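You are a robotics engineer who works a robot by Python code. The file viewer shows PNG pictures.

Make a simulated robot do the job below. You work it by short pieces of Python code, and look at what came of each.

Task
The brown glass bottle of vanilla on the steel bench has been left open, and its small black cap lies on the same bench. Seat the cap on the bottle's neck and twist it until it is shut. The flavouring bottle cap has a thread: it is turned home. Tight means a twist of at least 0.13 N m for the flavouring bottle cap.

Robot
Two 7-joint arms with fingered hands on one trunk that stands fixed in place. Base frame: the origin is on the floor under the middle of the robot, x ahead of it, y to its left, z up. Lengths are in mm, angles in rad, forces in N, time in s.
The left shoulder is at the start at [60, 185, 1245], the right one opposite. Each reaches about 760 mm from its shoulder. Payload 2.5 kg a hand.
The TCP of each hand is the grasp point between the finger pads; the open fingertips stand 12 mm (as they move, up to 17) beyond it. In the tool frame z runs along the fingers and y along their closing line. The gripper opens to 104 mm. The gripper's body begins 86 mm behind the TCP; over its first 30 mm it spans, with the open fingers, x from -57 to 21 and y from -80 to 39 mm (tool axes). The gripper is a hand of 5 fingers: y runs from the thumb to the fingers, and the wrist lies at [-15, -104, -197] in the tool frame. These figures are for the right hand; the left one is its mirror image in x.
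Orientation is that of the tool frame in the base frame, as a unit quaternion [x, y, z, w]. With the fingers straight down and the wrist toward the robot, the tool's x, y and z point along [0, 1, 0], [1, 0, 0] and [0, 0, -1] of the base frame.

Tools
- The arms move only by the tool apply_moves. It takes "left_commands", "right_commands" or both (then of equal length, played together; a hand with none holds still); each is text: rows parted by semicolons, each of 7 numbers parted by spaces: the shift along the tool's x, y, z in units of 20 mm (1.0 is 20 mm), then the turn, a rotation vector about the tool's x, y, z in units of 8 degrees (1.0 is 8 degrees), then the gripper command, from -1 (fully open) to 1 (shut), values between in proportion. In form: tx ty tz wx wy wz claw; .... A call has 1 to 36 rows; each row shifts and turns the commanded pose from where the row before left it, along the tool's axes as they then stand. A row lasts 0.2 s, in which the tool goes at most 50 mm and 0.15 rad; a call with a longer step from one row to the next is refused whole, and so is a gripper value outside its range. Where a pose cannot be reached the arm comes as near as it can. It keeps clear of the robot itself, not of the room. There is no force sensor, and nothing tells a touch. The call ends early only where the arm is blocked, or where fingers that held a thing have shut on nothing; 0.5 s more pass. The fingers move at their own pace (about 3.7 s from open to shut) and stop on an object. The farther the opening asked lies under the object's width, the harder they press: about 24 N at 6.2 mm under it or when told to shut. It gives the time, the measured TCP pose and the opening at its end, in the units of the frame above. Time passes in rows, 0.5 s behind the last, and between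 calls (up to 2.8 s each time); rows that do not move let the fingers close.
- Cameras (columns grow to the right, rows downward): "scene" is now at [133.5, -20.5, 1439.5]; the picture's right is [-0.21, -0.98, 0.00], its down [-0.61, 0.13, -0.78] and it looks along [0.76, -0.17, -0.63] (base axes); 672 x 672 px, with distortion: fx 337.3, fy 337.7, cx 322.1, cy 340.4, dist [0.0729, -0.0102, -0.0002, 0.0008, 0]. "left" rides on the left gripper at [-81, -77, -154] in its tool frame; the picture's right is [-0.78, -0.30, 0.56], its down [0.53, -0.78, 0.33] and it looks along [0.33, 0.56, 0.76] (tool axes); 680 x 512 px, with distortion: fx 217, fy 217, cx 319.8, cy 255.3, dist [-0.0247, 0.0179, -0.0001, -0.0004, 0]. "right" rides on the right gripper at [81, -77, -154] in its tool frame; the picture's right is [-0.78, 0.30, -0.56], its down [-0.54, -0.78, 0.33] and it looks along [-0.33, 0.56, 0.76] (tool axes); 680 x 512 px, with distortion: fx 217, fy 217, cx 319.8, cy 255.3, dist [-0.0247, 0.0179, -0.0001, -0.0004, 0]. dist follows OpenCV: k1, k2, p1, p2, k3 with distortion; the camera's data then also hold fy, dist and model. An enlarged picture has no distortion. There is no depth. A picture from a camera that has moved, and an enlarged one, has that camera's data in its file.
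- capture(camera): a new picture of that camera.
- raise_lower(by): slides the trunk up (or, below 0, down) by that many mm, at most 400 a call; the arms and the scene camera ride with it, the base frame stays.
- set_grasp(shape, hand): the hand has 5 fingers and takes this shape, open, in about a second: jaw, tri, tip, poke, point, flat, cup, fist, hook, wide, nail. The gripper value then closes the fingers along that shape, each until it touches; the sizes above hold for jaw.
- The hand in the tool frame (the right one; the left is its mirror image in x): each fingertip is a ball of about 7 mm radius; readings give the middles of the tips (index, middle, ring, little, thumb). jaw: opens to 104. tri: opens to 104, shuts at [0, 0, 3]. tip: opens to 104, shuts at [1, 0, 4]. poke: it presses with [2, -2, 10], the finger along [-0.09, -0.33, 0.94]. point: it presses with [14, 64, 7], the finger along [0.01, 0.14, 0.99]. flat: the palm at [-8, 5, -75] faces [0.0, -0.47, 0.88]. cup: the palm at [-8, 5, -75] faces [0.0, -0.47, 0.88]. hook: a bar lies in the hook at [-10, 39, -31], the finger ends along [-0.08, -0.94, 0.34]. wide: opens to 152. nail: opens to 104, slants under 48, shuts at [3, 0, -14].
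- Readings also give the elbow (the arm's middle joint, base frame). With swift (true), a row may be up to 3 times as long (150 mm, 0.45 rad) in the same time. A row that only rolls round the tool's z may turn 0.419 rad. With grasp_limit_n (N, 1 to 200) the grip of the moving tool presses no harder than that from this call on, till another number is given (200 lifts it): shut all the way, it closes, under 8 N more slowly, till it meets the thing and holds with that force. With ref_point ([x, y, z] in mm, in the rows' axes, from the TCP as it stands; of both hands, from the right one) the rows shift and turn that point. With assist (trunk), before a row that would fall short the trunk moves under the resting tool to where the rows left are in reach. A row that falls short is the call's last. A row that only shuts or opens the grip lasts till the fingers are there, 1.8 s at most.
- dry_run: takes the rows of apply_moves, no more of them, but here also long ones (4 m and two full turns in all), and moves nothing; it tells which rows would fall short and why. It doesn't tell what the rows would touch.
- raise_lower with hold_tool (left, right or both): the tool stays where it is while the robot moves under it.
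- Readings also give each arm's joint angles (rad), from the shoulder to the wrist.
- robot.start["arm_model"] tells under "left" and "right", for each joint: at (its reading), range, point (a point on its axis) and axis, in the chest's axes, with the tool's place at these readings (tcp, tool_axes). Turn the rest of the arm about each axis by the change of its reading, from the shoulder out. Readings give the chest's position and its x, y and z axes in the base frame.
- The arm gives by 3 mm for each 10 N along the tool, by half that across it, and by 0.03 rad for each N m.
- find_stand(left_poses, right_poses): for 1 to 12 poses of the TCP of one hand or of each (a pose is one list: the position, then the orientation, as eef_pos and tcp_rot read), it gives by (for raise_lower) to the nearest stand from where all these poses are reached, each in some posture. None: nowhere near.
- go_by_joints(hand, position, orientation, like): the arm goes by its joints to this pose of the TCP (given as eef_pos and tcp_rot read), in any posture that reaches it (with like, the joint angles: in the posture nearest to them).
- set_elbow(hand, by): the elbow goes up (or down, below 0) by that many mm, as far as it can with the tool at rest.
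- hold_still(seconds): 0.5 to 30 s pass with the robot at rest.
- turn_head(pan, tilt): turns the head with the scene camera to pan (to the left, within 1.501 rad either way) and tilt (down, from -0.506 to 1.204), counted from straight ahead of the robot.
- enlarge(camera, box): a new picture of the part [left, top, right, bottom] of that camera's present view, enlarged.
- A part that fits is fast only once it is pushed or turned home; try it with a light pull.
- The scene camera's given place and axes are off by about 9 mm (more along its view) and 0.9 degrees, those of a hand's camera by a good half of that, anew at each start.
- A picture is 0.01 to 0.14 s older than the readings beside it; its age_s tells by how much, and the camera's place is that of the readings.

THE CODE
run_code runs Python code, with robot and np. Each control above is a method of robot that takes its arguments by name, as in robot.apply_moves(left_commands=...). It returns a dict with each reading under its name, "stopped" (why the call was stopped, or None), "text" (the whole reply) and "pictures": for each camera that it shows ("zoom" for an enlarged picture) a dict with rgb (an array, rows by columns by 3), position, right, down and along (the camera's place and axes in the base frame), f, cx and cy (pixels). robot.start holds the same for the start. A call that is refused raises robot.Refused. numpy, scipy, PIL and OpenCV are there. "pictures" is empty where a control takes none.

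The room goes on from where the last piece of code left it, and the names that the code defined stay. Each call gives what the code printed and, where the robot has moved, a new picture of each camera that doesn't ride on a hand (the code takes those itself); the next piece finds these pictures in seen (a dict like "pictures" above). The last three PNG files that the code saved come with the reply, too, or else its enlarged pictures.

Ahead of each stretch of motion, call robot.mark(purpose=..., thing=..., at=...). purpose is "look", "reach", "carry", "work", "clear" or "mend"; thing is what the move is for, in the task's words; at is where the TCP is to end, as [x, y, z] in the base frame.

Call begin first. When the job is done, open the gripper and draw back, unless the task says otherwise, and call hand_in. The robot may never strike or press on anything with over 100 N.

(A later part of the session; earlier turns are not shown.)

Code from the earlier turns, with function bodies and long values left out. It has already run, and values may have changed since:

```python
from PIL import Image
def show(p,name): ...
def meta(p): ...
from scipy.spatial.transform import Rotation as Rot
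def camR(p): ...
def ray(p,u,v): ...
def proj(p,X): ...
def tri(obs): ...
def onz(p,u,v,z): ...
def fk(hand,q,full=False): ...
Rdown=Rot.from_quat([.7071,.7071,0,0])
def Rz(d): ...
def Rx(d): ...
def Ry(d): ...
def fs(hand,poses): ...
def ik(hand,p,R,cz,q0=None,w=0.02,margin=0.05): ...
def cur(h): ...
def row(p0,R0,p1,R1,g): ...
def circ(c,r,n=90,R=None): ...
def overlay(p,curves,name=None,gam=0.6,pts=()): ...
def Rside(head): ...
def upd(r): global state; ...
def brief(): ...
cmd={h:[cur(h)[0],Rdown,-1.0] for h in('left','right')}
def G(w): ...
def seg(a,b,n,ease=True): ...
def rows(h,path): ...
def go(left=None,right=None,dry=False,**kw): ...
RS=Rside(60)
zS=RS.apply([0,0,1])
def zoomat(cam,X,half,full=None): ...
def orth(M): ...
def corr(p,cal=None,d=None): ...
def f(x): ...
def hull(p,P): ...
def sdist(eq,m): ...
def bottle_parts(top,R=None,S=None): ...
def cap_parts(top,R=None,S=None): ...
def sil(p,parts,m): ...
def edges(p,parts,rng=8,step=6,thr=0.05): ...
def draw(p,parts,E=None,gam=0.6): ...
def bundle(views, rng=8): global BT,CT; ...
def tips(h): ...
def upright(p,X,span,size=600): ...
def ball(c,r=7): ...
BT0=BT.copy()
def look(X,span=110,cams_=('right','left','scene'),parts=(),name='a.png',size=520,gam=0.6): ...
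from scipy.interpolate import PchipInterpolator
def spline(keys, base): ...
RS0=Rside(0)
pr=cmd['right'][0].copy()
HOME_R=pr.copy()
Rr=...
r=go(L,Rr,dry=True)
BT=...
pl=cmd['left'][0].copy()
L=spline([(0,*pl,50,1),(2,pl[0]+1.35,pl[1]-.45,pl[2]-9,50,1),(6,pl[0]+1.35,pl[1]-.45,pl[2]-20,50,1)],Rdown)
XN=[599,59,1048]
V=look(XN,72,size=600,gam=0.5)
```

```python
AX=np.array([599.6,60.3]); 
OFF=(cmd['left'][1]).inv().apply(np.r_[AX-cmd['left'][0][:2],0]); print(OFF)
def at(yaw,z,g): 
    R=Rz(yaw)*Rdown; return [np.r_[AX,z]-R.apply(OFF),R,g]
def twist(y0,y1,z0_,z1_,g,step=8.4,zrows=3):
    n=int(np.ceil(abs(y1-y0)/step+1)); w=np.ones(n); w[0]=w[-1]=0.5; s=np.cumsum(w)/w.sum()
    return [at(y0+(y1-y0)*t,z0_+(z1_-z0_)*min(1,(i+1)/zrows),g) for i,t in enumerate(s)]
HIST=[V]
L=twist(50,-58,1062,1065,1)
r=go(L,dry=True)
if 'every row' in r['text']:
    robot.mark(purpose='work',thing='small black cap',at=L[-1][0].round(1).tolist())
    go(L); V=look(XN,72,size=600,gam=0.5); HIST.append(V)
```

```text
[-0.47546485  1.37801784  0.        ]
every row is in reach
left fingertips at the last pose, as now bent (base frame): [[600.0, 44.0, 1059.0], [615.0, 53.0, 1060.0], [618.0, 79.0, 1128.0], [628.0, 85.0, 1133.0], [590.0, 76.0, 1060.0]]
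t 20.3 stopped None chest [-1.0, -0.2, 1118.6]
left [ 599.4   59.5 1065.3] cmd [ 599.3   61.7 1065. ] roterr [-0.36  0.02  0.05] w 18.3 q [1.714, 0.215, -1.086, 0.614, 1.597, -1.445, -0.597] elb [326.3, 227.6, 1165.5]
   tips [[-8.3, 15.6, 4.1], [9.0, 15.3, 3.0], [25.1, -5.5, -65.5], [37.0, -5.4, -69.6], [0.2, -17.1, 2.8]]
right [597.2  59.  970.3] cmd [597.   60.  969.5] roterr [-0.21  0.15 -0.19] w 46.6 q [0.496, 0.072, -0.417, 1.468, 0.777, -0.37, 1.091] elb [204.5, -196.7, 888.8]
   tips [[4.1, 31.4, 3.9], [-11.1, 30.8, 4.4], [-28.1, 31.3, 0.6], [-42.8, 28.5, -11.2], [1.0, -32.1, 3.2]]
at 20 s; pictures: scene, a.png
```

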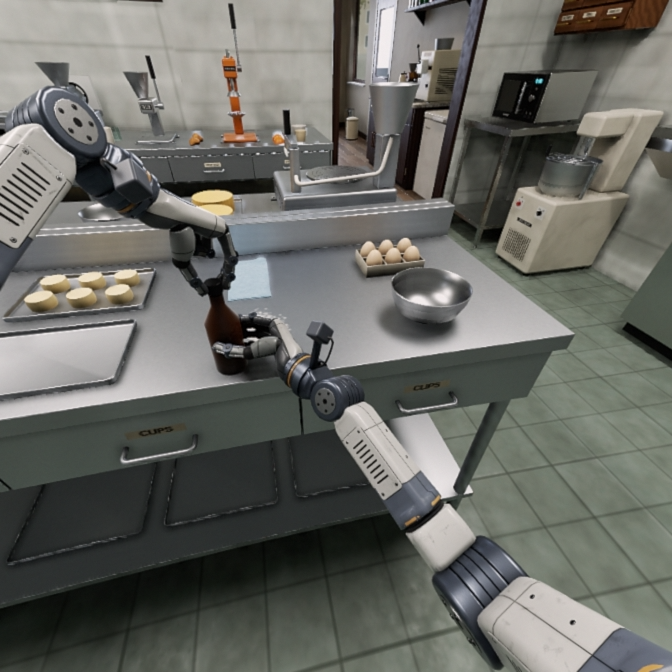

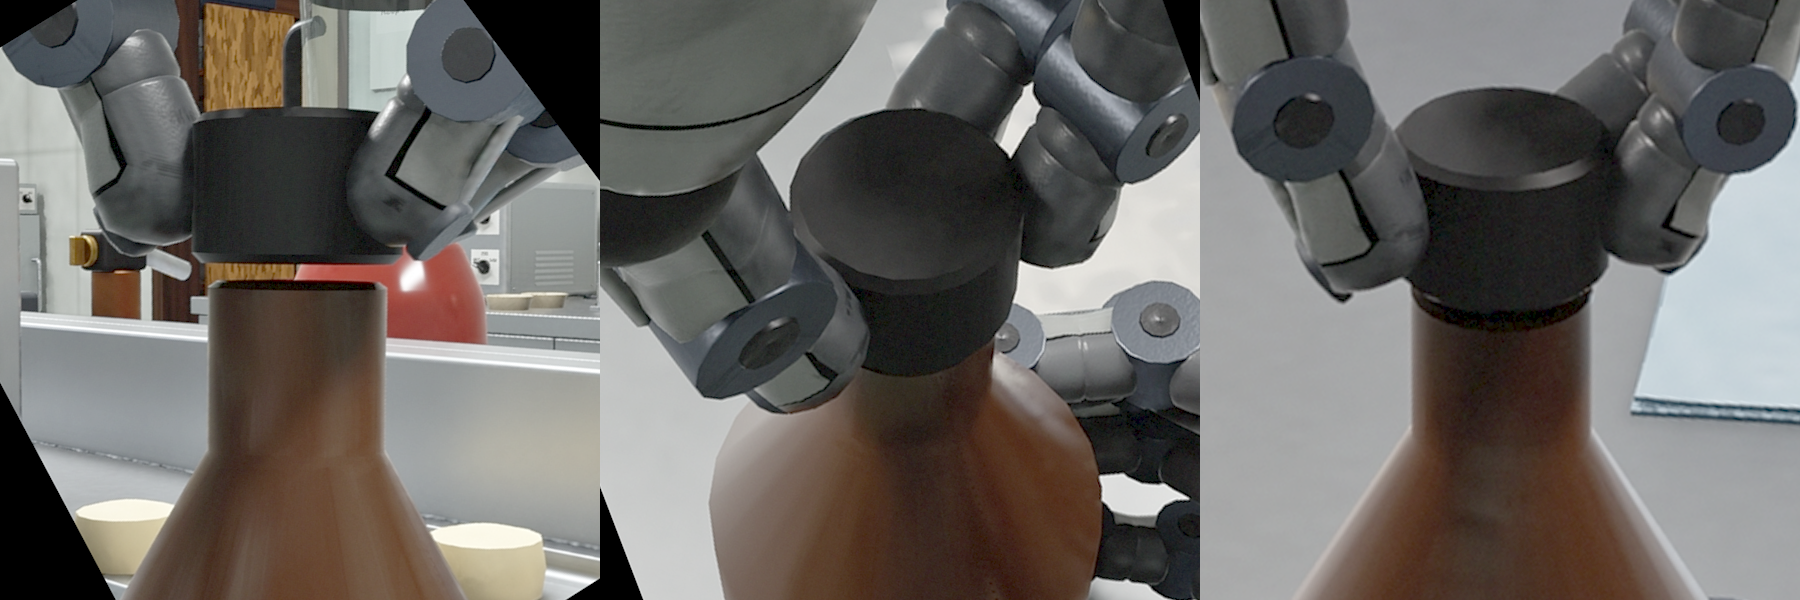

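```python
def gapimg(Vs,name='b.png'):
    ims=[]
    for V in Vs:
        u=upright(V['right'],[599,59,1054],36,720); ims.append(draw(u,(),gam=0.5)[290:490])
    Image.fromarray(np.vstack(ims)).save(name)
def back(y0,y1,z,w=38):
    g=G(w); a=at(y0,cmd['left'][0][2],g); b=at(y1,z,g); mid=(a[0]+b[0])/2; P=[a]
    n=int(np.ceil((y1-y0-16)/17))
    for y in np.linspace(y0+8,y1-8,n+1): P.append([mid,Rz(y)*Rdown,g])
    return P+[b,at(y1,z,1.0),at(y1,z,1.0)]
L=back(-58,52,1066)+twist(52,-58,1066,1064.3,1,zrows=14)
r=go(L,dry=True)
if 'every row' in r['text']:
    robot.mark(purpose='work',thing='small black cap',at=L[-1][0].round(1).tolist())
    go(L); V=look(XN,72,size=600,gam=0.5); HIST.append(V); gapimg(HIST)
```

```text
every row is in reach
left fingertips at the last pose, as now bent (base frame): [[600.0, 45.0, 1059.0], [615.0, 54.0, 1060.0], [618.0, 79.0, 1128.0], [628.0, 85.0, 1133.0], [590.0, 76.0, 1060.0]]
t 27.9 stopped None chest [0.3, 0.1, 1119.0]
left [ 599.    61.8 1066.2] cmd [ 599.3   61.7 1064.3] roterr [ 0.    0.   -0.06] w 18.7 q [1.714, 0.215, -1.098, 0.607, 1.604, -1.443, -0.607] elb [323.5, 223.3, 1165.8]
   tips [[-10.7, 13.8, 3.4], [8.7, 15.5, 2.4], [25.3, -4.5, -65.8], [36.9, -6.2, -70.9], [0.2, -17.1, 2.8]]
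right [597.6  59.4 970.2] cmd [597.   60.  969.5] roterr [-0.21  0.15 -0.19] w 46.3 q [0.497, 0.07, -0.417, 1.468, 0.773, -0.372, 1.093] elb [204.5, -196.7, 888.8]
   tips [[6.0, 30.6, 3.4], [-11.3, 31.6, 2.6], [-26.8, 32.2, -0.6], [-42.1, 28.3, -12.2], [1.4, -32.3, 3.7]]
at 28 s; pictures: scene, a.png, b.png
```

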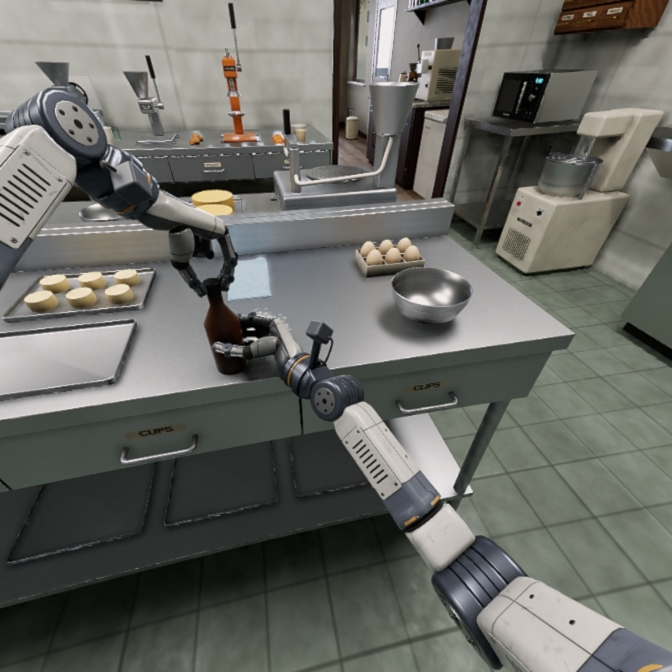

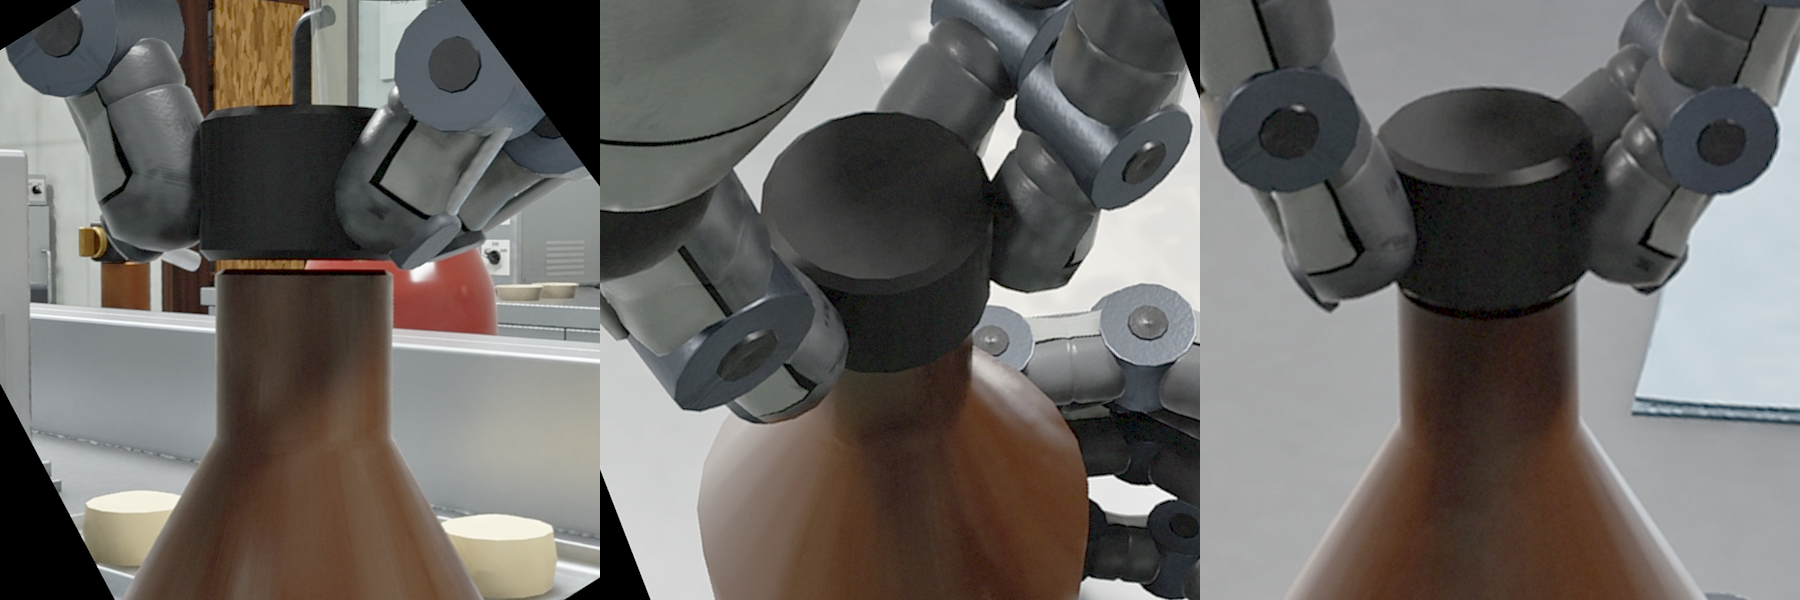

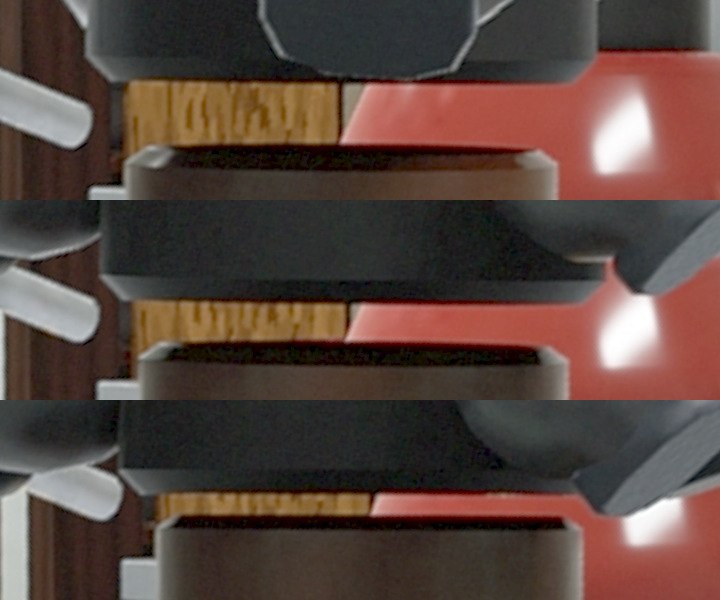

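```python
AX=np.array([599.2,59.3])
L=back(-58,52,1066)+twist(52,-58,1066,1064.5,1,zrows=14)
L[0][0]=cmd['left'][0].copy()
r=go(L,dry=True)
if 'every row' in r['text']:
    robot.mark(purpose='work',thing='small black cap',at=L[-1][0].round(1).tolist())
    go(L); V=look(XN,72,size=600,gam=0.5); HIST.append(V); gapimg(HIST)
    Vb=look(BT-[0,0,60],220,parts=bottle_parts([599.2,59.3,1050]),name='c.png')
```

```text
every row is in reach
left fingertips at the last pose, as now bent (base frame): [[598.0, 44.0, 1059.0], [615.0, 52.0, 1060.0], [618.0, 77.0, 1129.0], [627.0, 85.0, 1134.0], [590.0, 75.0, 1060.0]]
t 35.6 stopped None chest [-1.0, -0.8, 1120.5]
left [ 599.1   61.3 1064.5] cmd [ 598.9   60.7 1064.5] roterr [-0.13 -0.39  0.63] w 19.6 q [1.714, 0.23, -1.124, 0.641, 1.621, -1.421, -0.574] elb [325.6, 227.7, 1169.0]
   tips [[-7.9, 17.0, 3.9], [9.5, 13.0, 3.2], [25.8, -3.7, -64.0], [36.8, -5.6, -70.3], [-11.5, -15.3, 2.2]]
right [598.5  56.7 970.6] cmd [597.   60.  969.5] roterr [-0.31 -0.12 -0.71] w 44.3 q [0.49, 0.066, -0.408, 1.471, 0.759, -0.372, 1.094] elb [201.9, -198.4, 888.9]
   tips [[5.4, 29.6, 3.4], [-11.9, 31.3, 4.0], [-26.8, 31.3, 0.0], [-43.3, 26.5, -11.6], [-0.7, -30.3, 2.2]]
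at 36 s; pictures: scene, a.png, b.png, c.png
```

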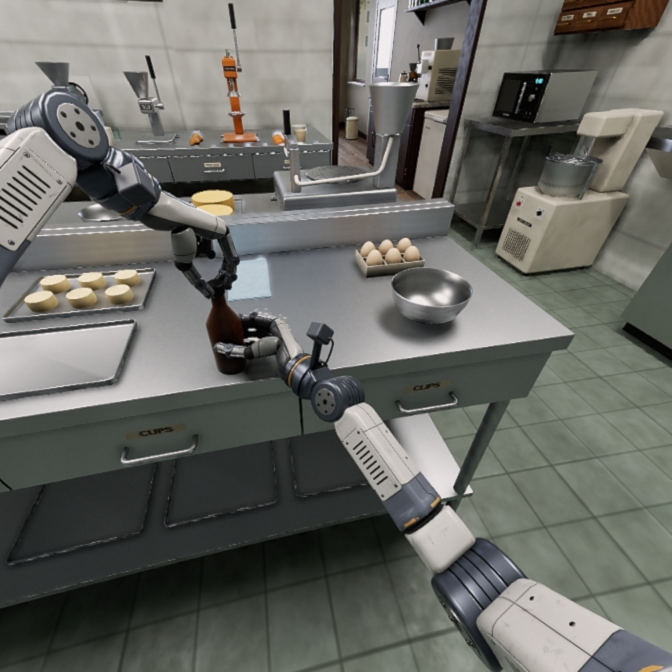

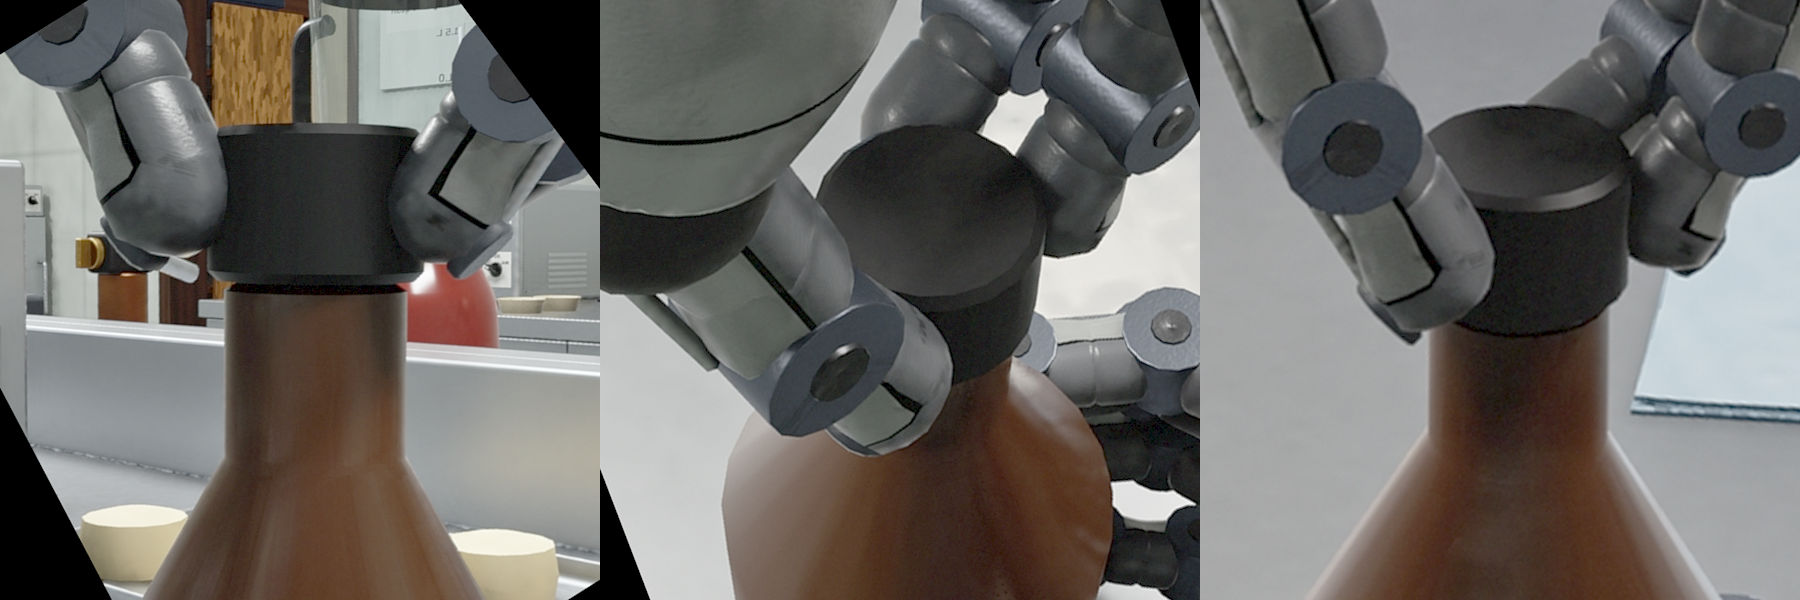

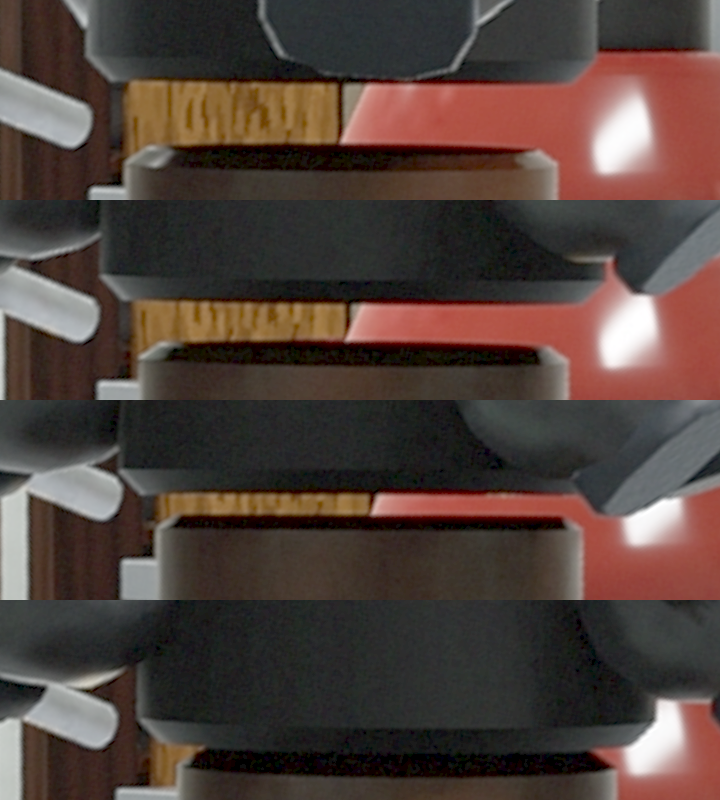

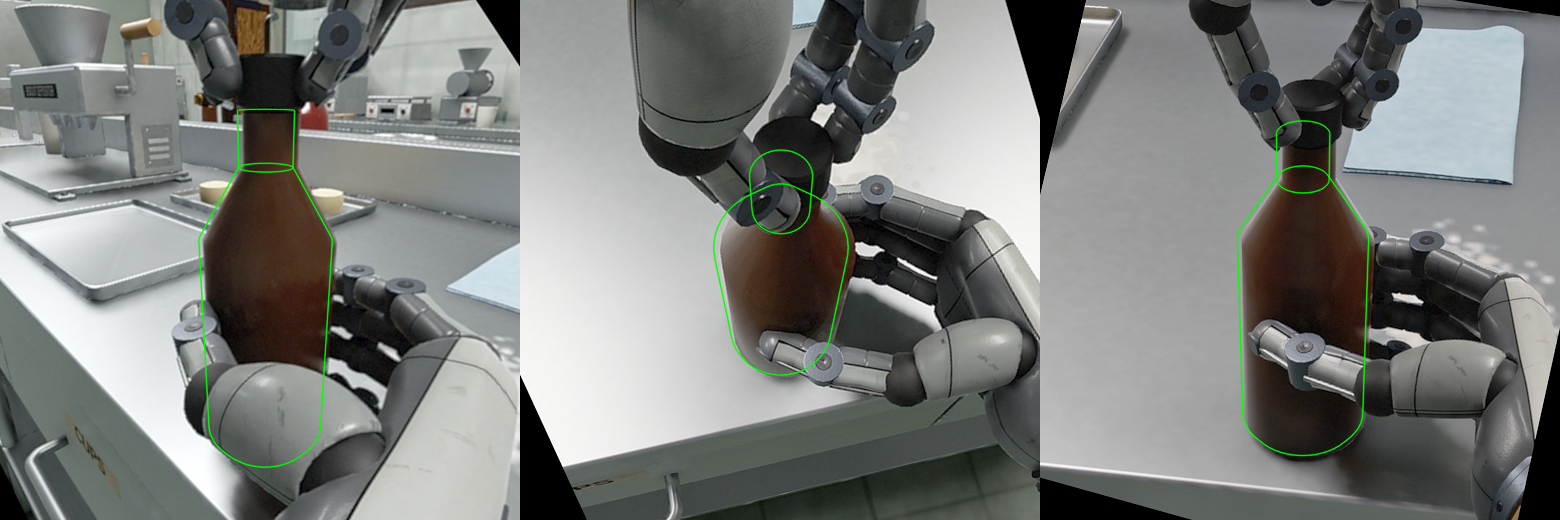

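```python
AX=np.array([599.4,58.8])
L=back(-58,-8,1065.5)+twist(-8,-58,1065.5,1064.5,1,step=6,zrows=8)
L[0][0]=cmd['left'][0].copy()
Rr=[list(cmd['right'])]*len(L)
r=go(L,Rr,dry=True)
if 'every row' in r['text']:
    robot.mark(purpose='work',thing='small black cap',at=L[-1][0].round(1).tolist())
    go(L,Rr,grasp_limit_n=24); V=look(XN,72,size=600,gam=0.5); HIST.append(V); gapimg(HIST[-3:])
    Vb=look(BT-[0,0,60],220,parts=bottle_parts([599.2,59.3,1050]),name='c.png')
    for c in('left','right'):
        R1=orth(camR(HIST[2][c]))
        for H_ in HIST[1:]: print(c,np.degrees(Rot.from_matrix(orth(camR(H_[c]))@R1.T).as_rotvec()).round(2),H_[c]['st'][c][0])
```

```text
every row is in reach
left fingertips at the last pose, as now bent (base frame): [[602.0, 41.0, 1060.0], [615.0, 54.0, 1061.0], [619.0, 76.0, 1129.0], [628.0, 84.0, 1134.0], [582.0, 67.0, 1062.0]]
right fingertips at the last pose, as now bent (base frame): [[627.0, 54.0, 975.0], [628.0, 53.0, 957.0], [627.0, 50.0, 942.0], [619.0, 39.0, 926.0], [569.0, 72.0, 968.0]]
t 41.6 stopped None chest [-1.0, -0.9, 1120.4]
left [ 601.1   59.7 1062.6] cmd [ 599.1   60.2 1064.5] roterr [-0.05 -0.25  0.88] w 14.0 q [1.716, 0.225, -1.126, 0.634, 1.62, -1.417, -0.572] elb [320.1, 229.0, 1168.6]
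   tips [[-9.1, 15.9, 5.3], [9.7, 10.6, 1.7], [25.5, -4.6, -65.4], [37.3, -5.5, -70.9], [-11.9, -14.5, 2.5]]
right [598.5  57.  970.2] cmd [597.   60.  969.5] roterr [-0.33 -0.24 -0.82] w 39.0 q [0.487, 0.063, -0.407, 1.471, 0.754, -0.367, 1.093] elb [201.7, -194.3, 890.6]
   tips [[5.5, 29.3, 4.1], [-11.1, 29.1, 4.5], [-27.9, 30.0, 0.5], [-42.0, 27.1, -12.1], [0.5, -31.1, 3.2]]
left [-0.42 -0.01  0.18] [ 599.4   59.5 1065.3]
left [0. 0. 0.] [ 599.    61.8 1066.2]
left [-0.34 -0.31  0.88] [ 599.1   61.3 1064.5]
left [-0.33 -0.41  1.06] [ 601.1   59.7 1062.6]
right [0.   0.12 0.03] [597.2  59.  970.3]
right [0. 0. 0.] [597.6  59.4 970.2]
right [-0.09  0.01 -0.68] [598.5  56.7 970.6]
right [-0.08 -0.2  -0.76] [598.5  57.  970.2]
at 42 s; pictures: scene, a.png, b.png, c.png
```

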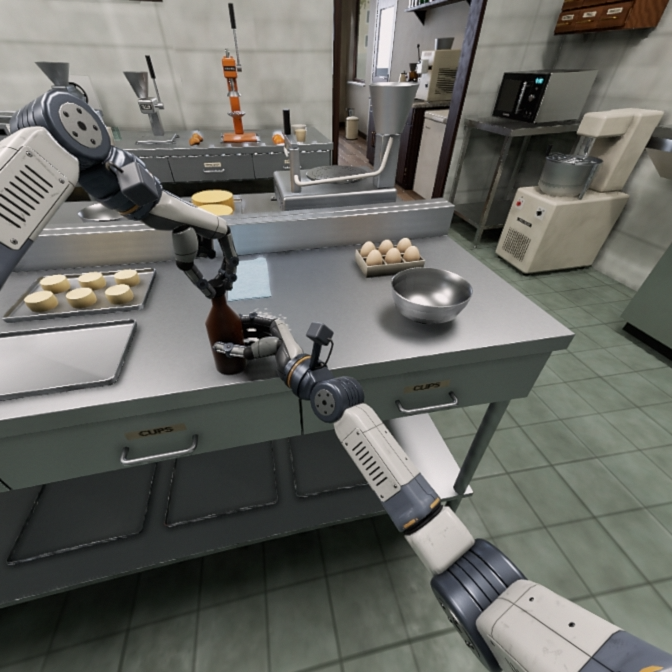

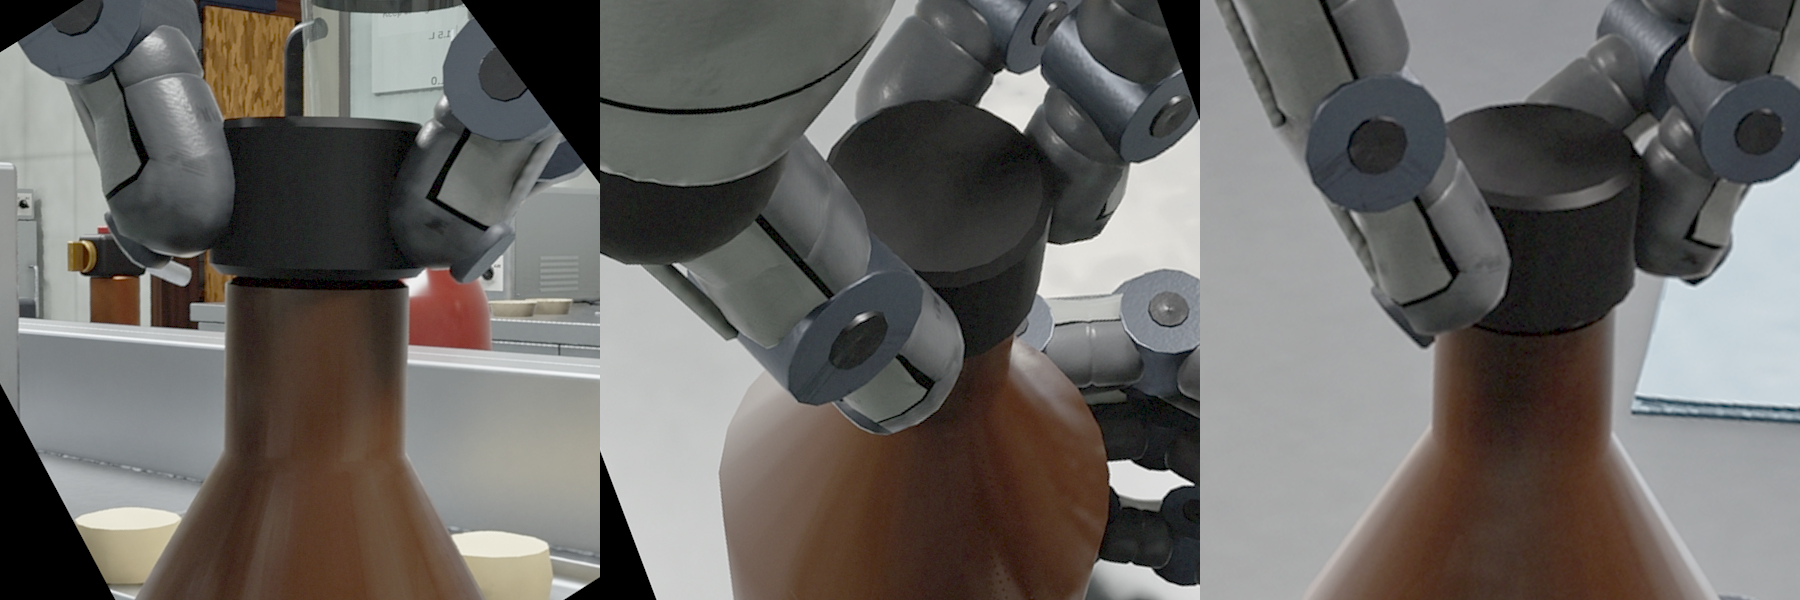

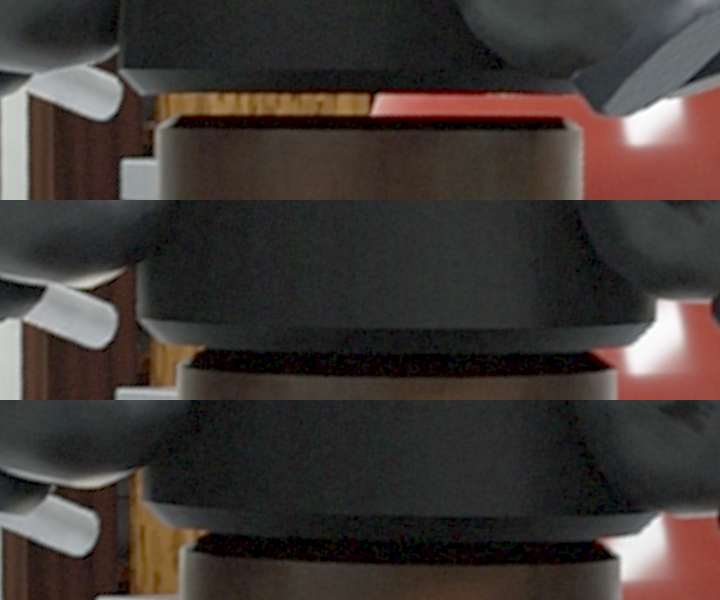

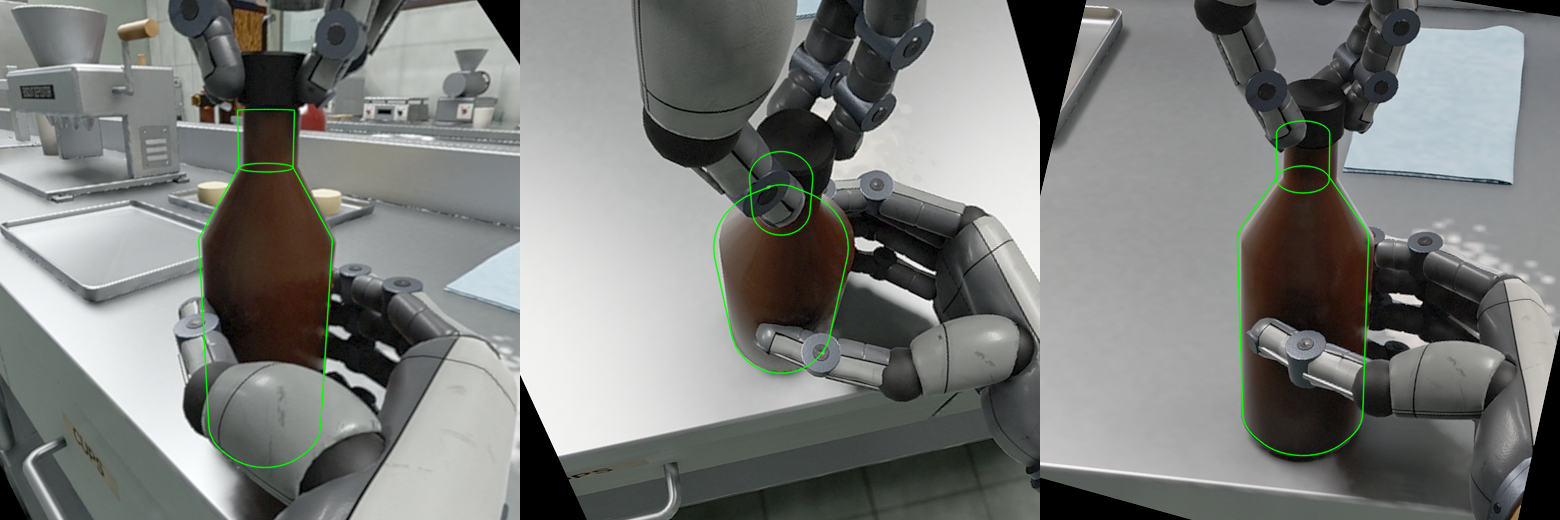

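```python
pl=cmd['left'][0].copy();pr=cmd['right'][0].copy()
L1=[[pl,cmd['left'][1],G(46)]]+spline([(0,*pl,-58,G(46)),(3,pl[0]-6,pl[1]+3,1092,-52,G(58)),(11,510,185,1110,0,-1)],Rdown)
r=go(L1,dry=True)
Rr=spline([(0,*pr,72,1),(3,pr[0]+1,pr[1]-2,pr[2]+10,72,1),(12,HOME_R[0]-1,HOME_R[1]+2,pr[2]+10,60,1),(16,HOME_R[0],HOME_R[1],pr[2]-0.3,60,1)],RS0)
r2=go(None,Rr,dry=True)
if 'every row' in r['text'] and 'every row' in r2['text']:
    robot.mark(purpose='clear',thing='small black cap',at=[510,185,1110])
    r=go(L1)
    if not r['stopped']:
        robot.mark(purpose='carry',thing='bottle of vanilla',at=HOME_R.round(1).tolist())
        go(None,Rr)
        Vb=look(BT0-[0,0,60],220,parts=bottle_parts(BT0),name='c.png')
```

```text
every row is in reach
left fingertips at the last pose, as now bent (base frame): [[527.0, 176.0, 1104.0], [522.0, 195.0, 1107.0], [506.0, 210.0, 1175.0], [505.0, 222.0, 1180.0], [496.0, 173.0, 1107.0]]
every row is in reach
right fingertips at the last pose, as now bent (base frame): [[692.0, -74.0, 975.0], [692.0, -74.0, 958.0], [691.0, -78.0, 941.0], [682.0, -87.0, 927.0], [640.0, -45.0, 970.0]]
Traceback (most recent call last):
  File "code25", line 9, in <module>
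    r=go(L1)
  File "code8", line 31, in go
    r=upd(robot.apply_moves(**a,**kw))
          ~~~~~~~~~~~~~~~~~^^^^^^^^^^
Refused: row 8 steps farther than a row can; nothing moved
at 42 s; pictures: scene
```

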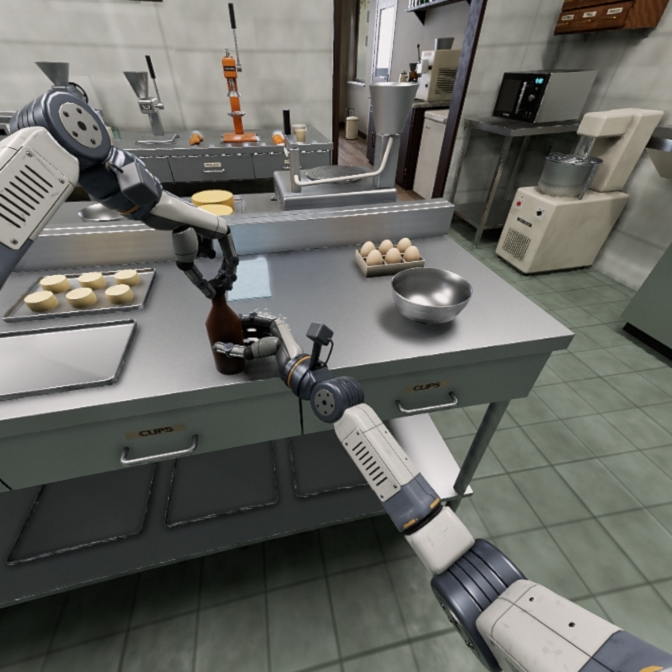

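```python
L1=[[pl,cmd['left'][1],G(46)]]+spline([(0,*pl,-58,G(46)),(3,pl[0]-6,pl[1]+3,1092,-52,G(58)),(11,520,175,1105,-20,-1)],Rdown)
r=go(L1,dry=True)
if 'every row' in r['text']:
    robot.mark(purpose='clear',thing='small black cap',at=[520,175,1105])
    r=go(L1)
    if not r['stopped']:
        robot.mark(purpose='carry',thing='bottle of vanilla',at=HOME_R.round(1).tolist())
        go(None,Rr)
        Vb=look(BT0-[0,0,60],220,parts=bottle_parts(BT0),name='c.png')
```

```text
every row is in reach
left fingertips at the last pose, as now bent (base frame): [[533.0, 161.0, 1099.0], [534.0, 180.0, 1102.0], [525.0, 200.0, 1170.0], [528.0, 212.0, 1175.0], [502.0, 169.0, 1102.0]]
t 45.2 stopped None chest [0.9, -0.3, 1119.8]
left [ 520.7  175.9 1104.2] cmd [ 520.  175. 1105.] roterr [-0.09 -0.07 -0.11] w 100.5 q [1.782, 0.808, -1.201, 1.515, 1.457, -1.494, 0.363] elb [253.0, 367.9, 1168.0]
   tips [[-9.0, 58.0, 2.3], [9.7, 59.5, 4.0], [25.1, -7.6, -55.6], [35.7, -9.4, -61.8], [0.3, -58.9, 2.5]]
right [597.1  59.4 969. ] cmd [597.   60.  969.5] roterr [-0.21  0.15  0.17] w 39.0 q [0.501, 0.082, -0.426, 1.466, 0.794, -0.365, 1.084] elb [205.8, -196.0, 889.2]
   tips [[6.2, 29.9, 3.4], [-11.0, 30.2, 4.3], [-27.9, 30.0, 0.5], [-42.0, 27.1, -12.1], [0.5, -31.1, 3.2]]
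t 48.7 stopped None chest [1.0, -0.3, 1119.8]
left [ 520.8  175.6 1103.9] cmd [ 520.  175. 1105.] roterr [-0.16  0.03 -0.2 ] w 100.5 q [1.782, 0.806, -1.201, 1.511, 1.459, -1.496, 0.36] elb [253.0, 367.9, 1168.0]
   tips [[-9.0, 58.0, 2.3], [9.7, 59.5, 4.0], [25.1, -7.6, -55.6], [35.7, -9.4, -61.8], [0.3, -58.9, 2.5]]
right [665.4 -62.6 969.6] cmd [664.5 -62.3 969.2] roterr [ 0.07  0.04 -0.2 ] w 39.0 q [0.6, 0.225, -0.332, 1.295, 0.92, -0.279, 1.047] elb [227.1, -237.2, 911.3]
   tips [[5.7, 30.1, 4.0], [-11.0, 30.2, 4.3], [-28.0, 29.1, 1.4], [-42.7, 26.7, -13.1], [0.5, -31.1, 3.2]]
at 49 s; pictures: scene, c.png
```

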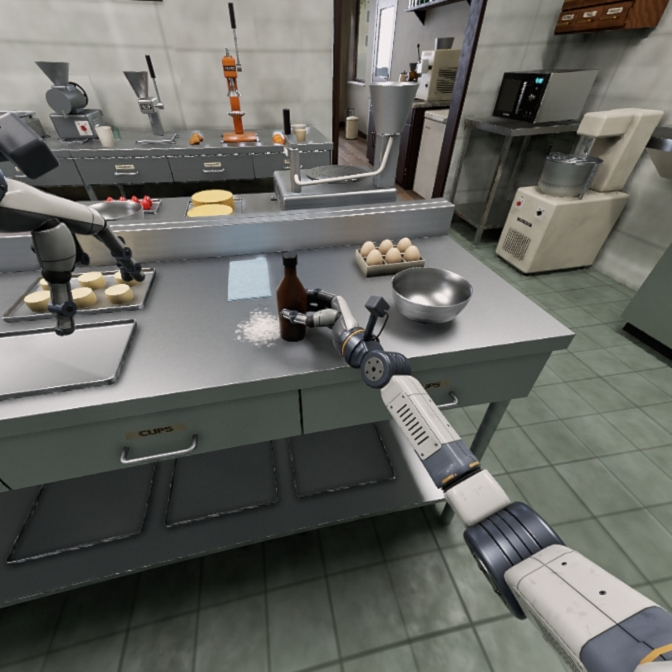

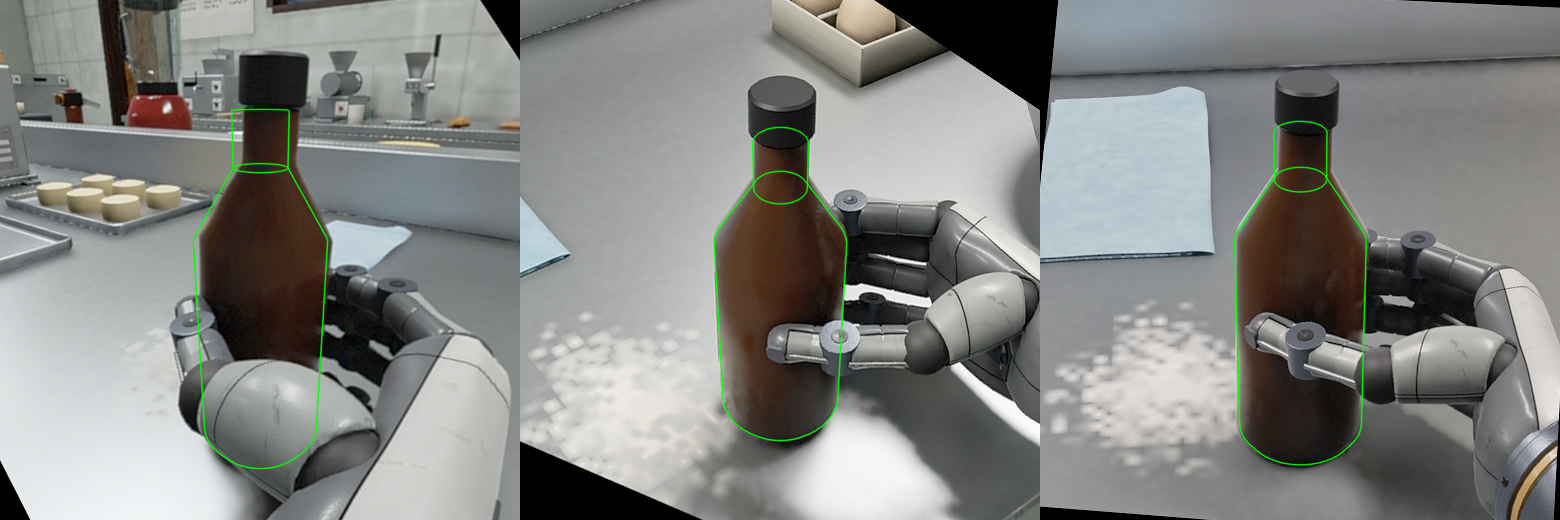

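```python
pr=cmd['right'][0].copy(); p1=pr-55*zS+[0,0,6]; p2=pr-140*zS+[-30,0,35]
Rr=[[pr,RS,G(84)]]+spline([(0,*pr,60,G(84)),(4,*p1,60,-1),(10,*p2,60,-1)],RS0)
r=go(None,Rr,dry=True)
if 'every row' in r['text']:
    robot.mark(purpose='clear',thing='bottle of vanilla',at=p2.round(1).tolist())
    go(None,Rr)
    Vb=look(BT0-[0,0,60],220,parts=bottle_parts(BT0),name='a.png')
    V=look(BT0,70,name='b.png',gam=0.5)
```

```text
every row is in reach
right fingertips at the last pose, as now bent (base frame): [[593.0, -196.0, 1009.0], [593.0, -196.0, 993.0], [591.0, -198.0, 976.0], [581.0, -209.0, 961.0], [540.0, -166.0, 1005.0]]
t 52.0 stopped None chest [0.8, -0.3, 1120.1]
left [ 520.6  175.5 1104. ] cmd [ 520.  175. 1105.] roterr [-0.16  0.03 -0.2 ] w 100.5 q [1.78, 0.806, -1.201, 1.513, 1.459, -1.494, 0.36] elb [253.0, 367.9, 1168.0]
   tips [[-9.0, 58.0, 2.3], [9.7, 59.5, 4.0], [25.1, -7.6, -55.6], [35.7, -9.4, -61.8], [0.3, -58.9, 2.5]]
right [ 565.8 -183.3 1003.5] cmd [ 564.5 -183.5 1004.2] roterr [-0.01  0.18 -0.2 ] w 102.9 q [0.241, 0.672, -0.124, 1.803, 1.134, -0.37, 1.192] elb [130.5, -349.8, 916.5]
   tips [[5.7, 57.9, 3.1], [-10.7, 58.7, 3.6], [-28.4, 60.4, 0.2], [-42.1, 54.2, -17.7], [0.3, -60.2, 1.6]]
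at 52 s; pictures: scene, a.png, b.png
```

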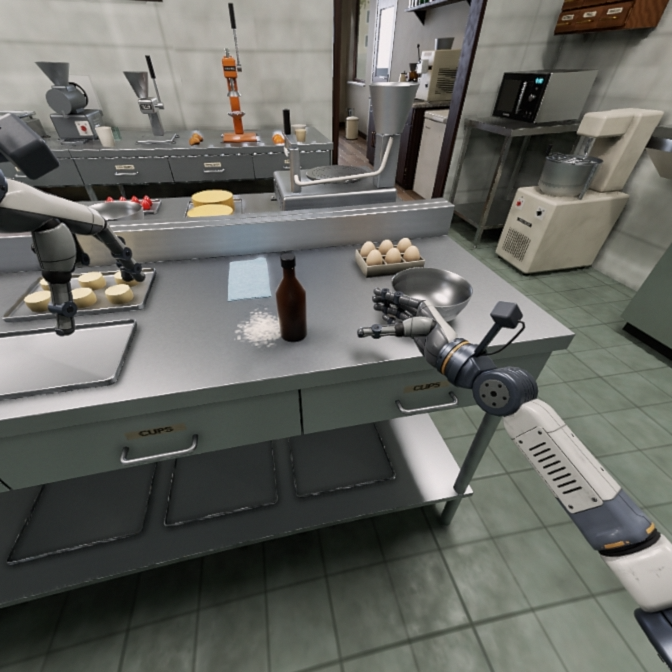

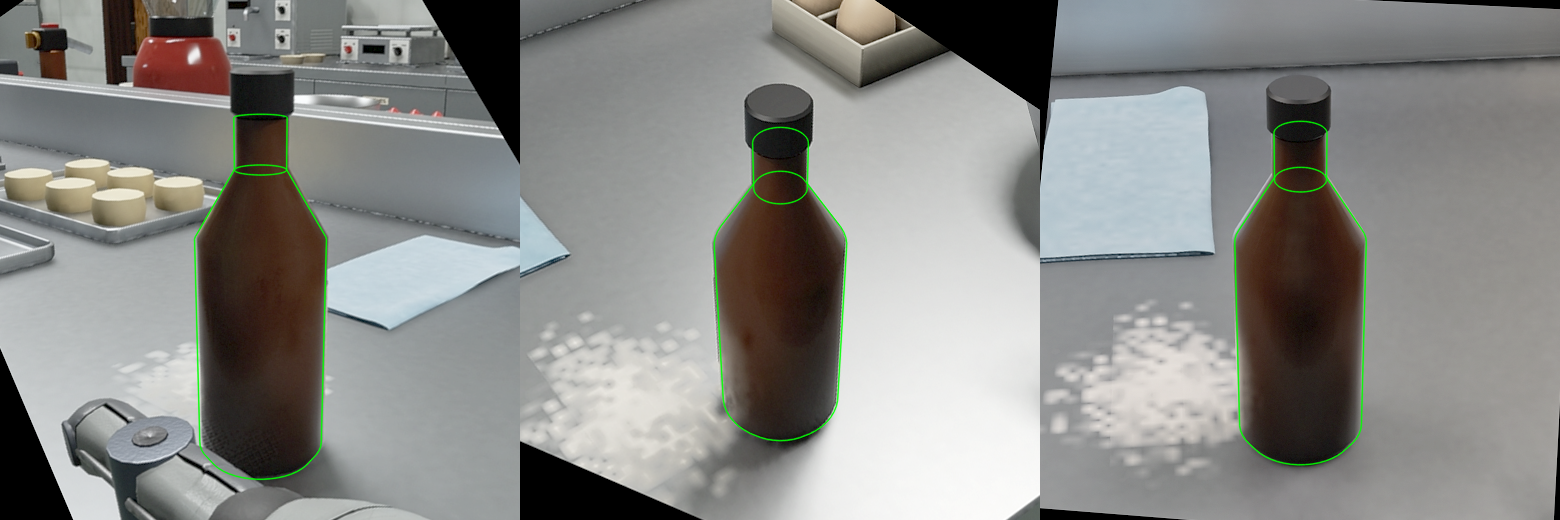

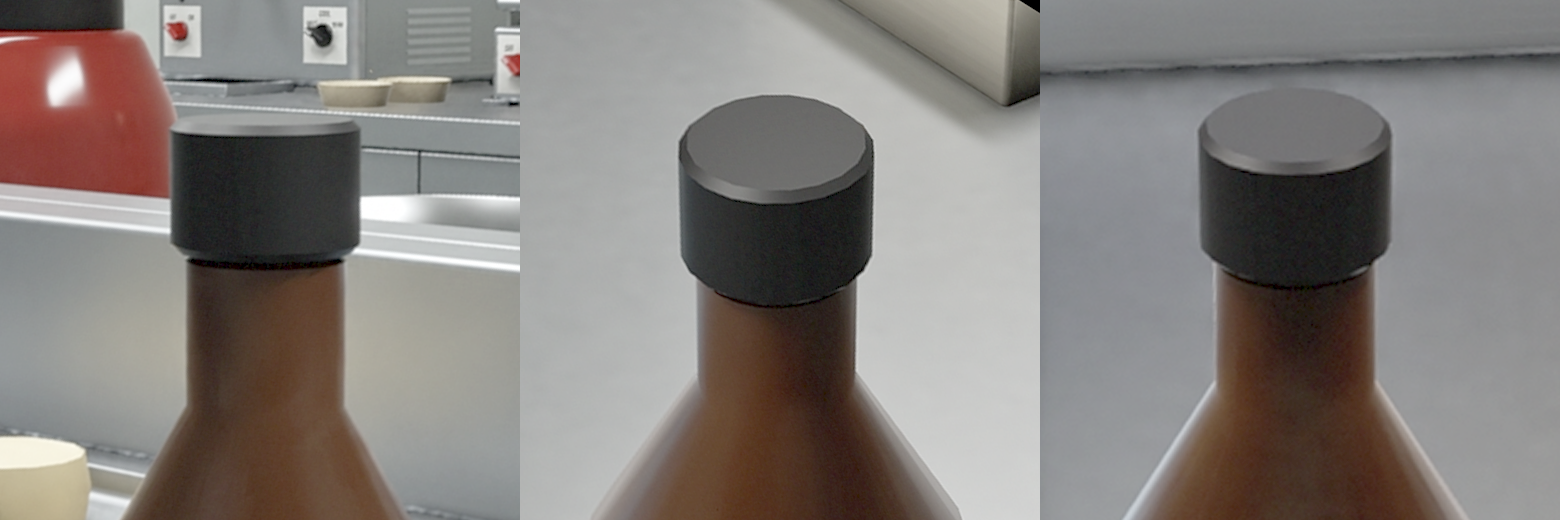

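Request:
hand_in()

```text
Handed in.
```

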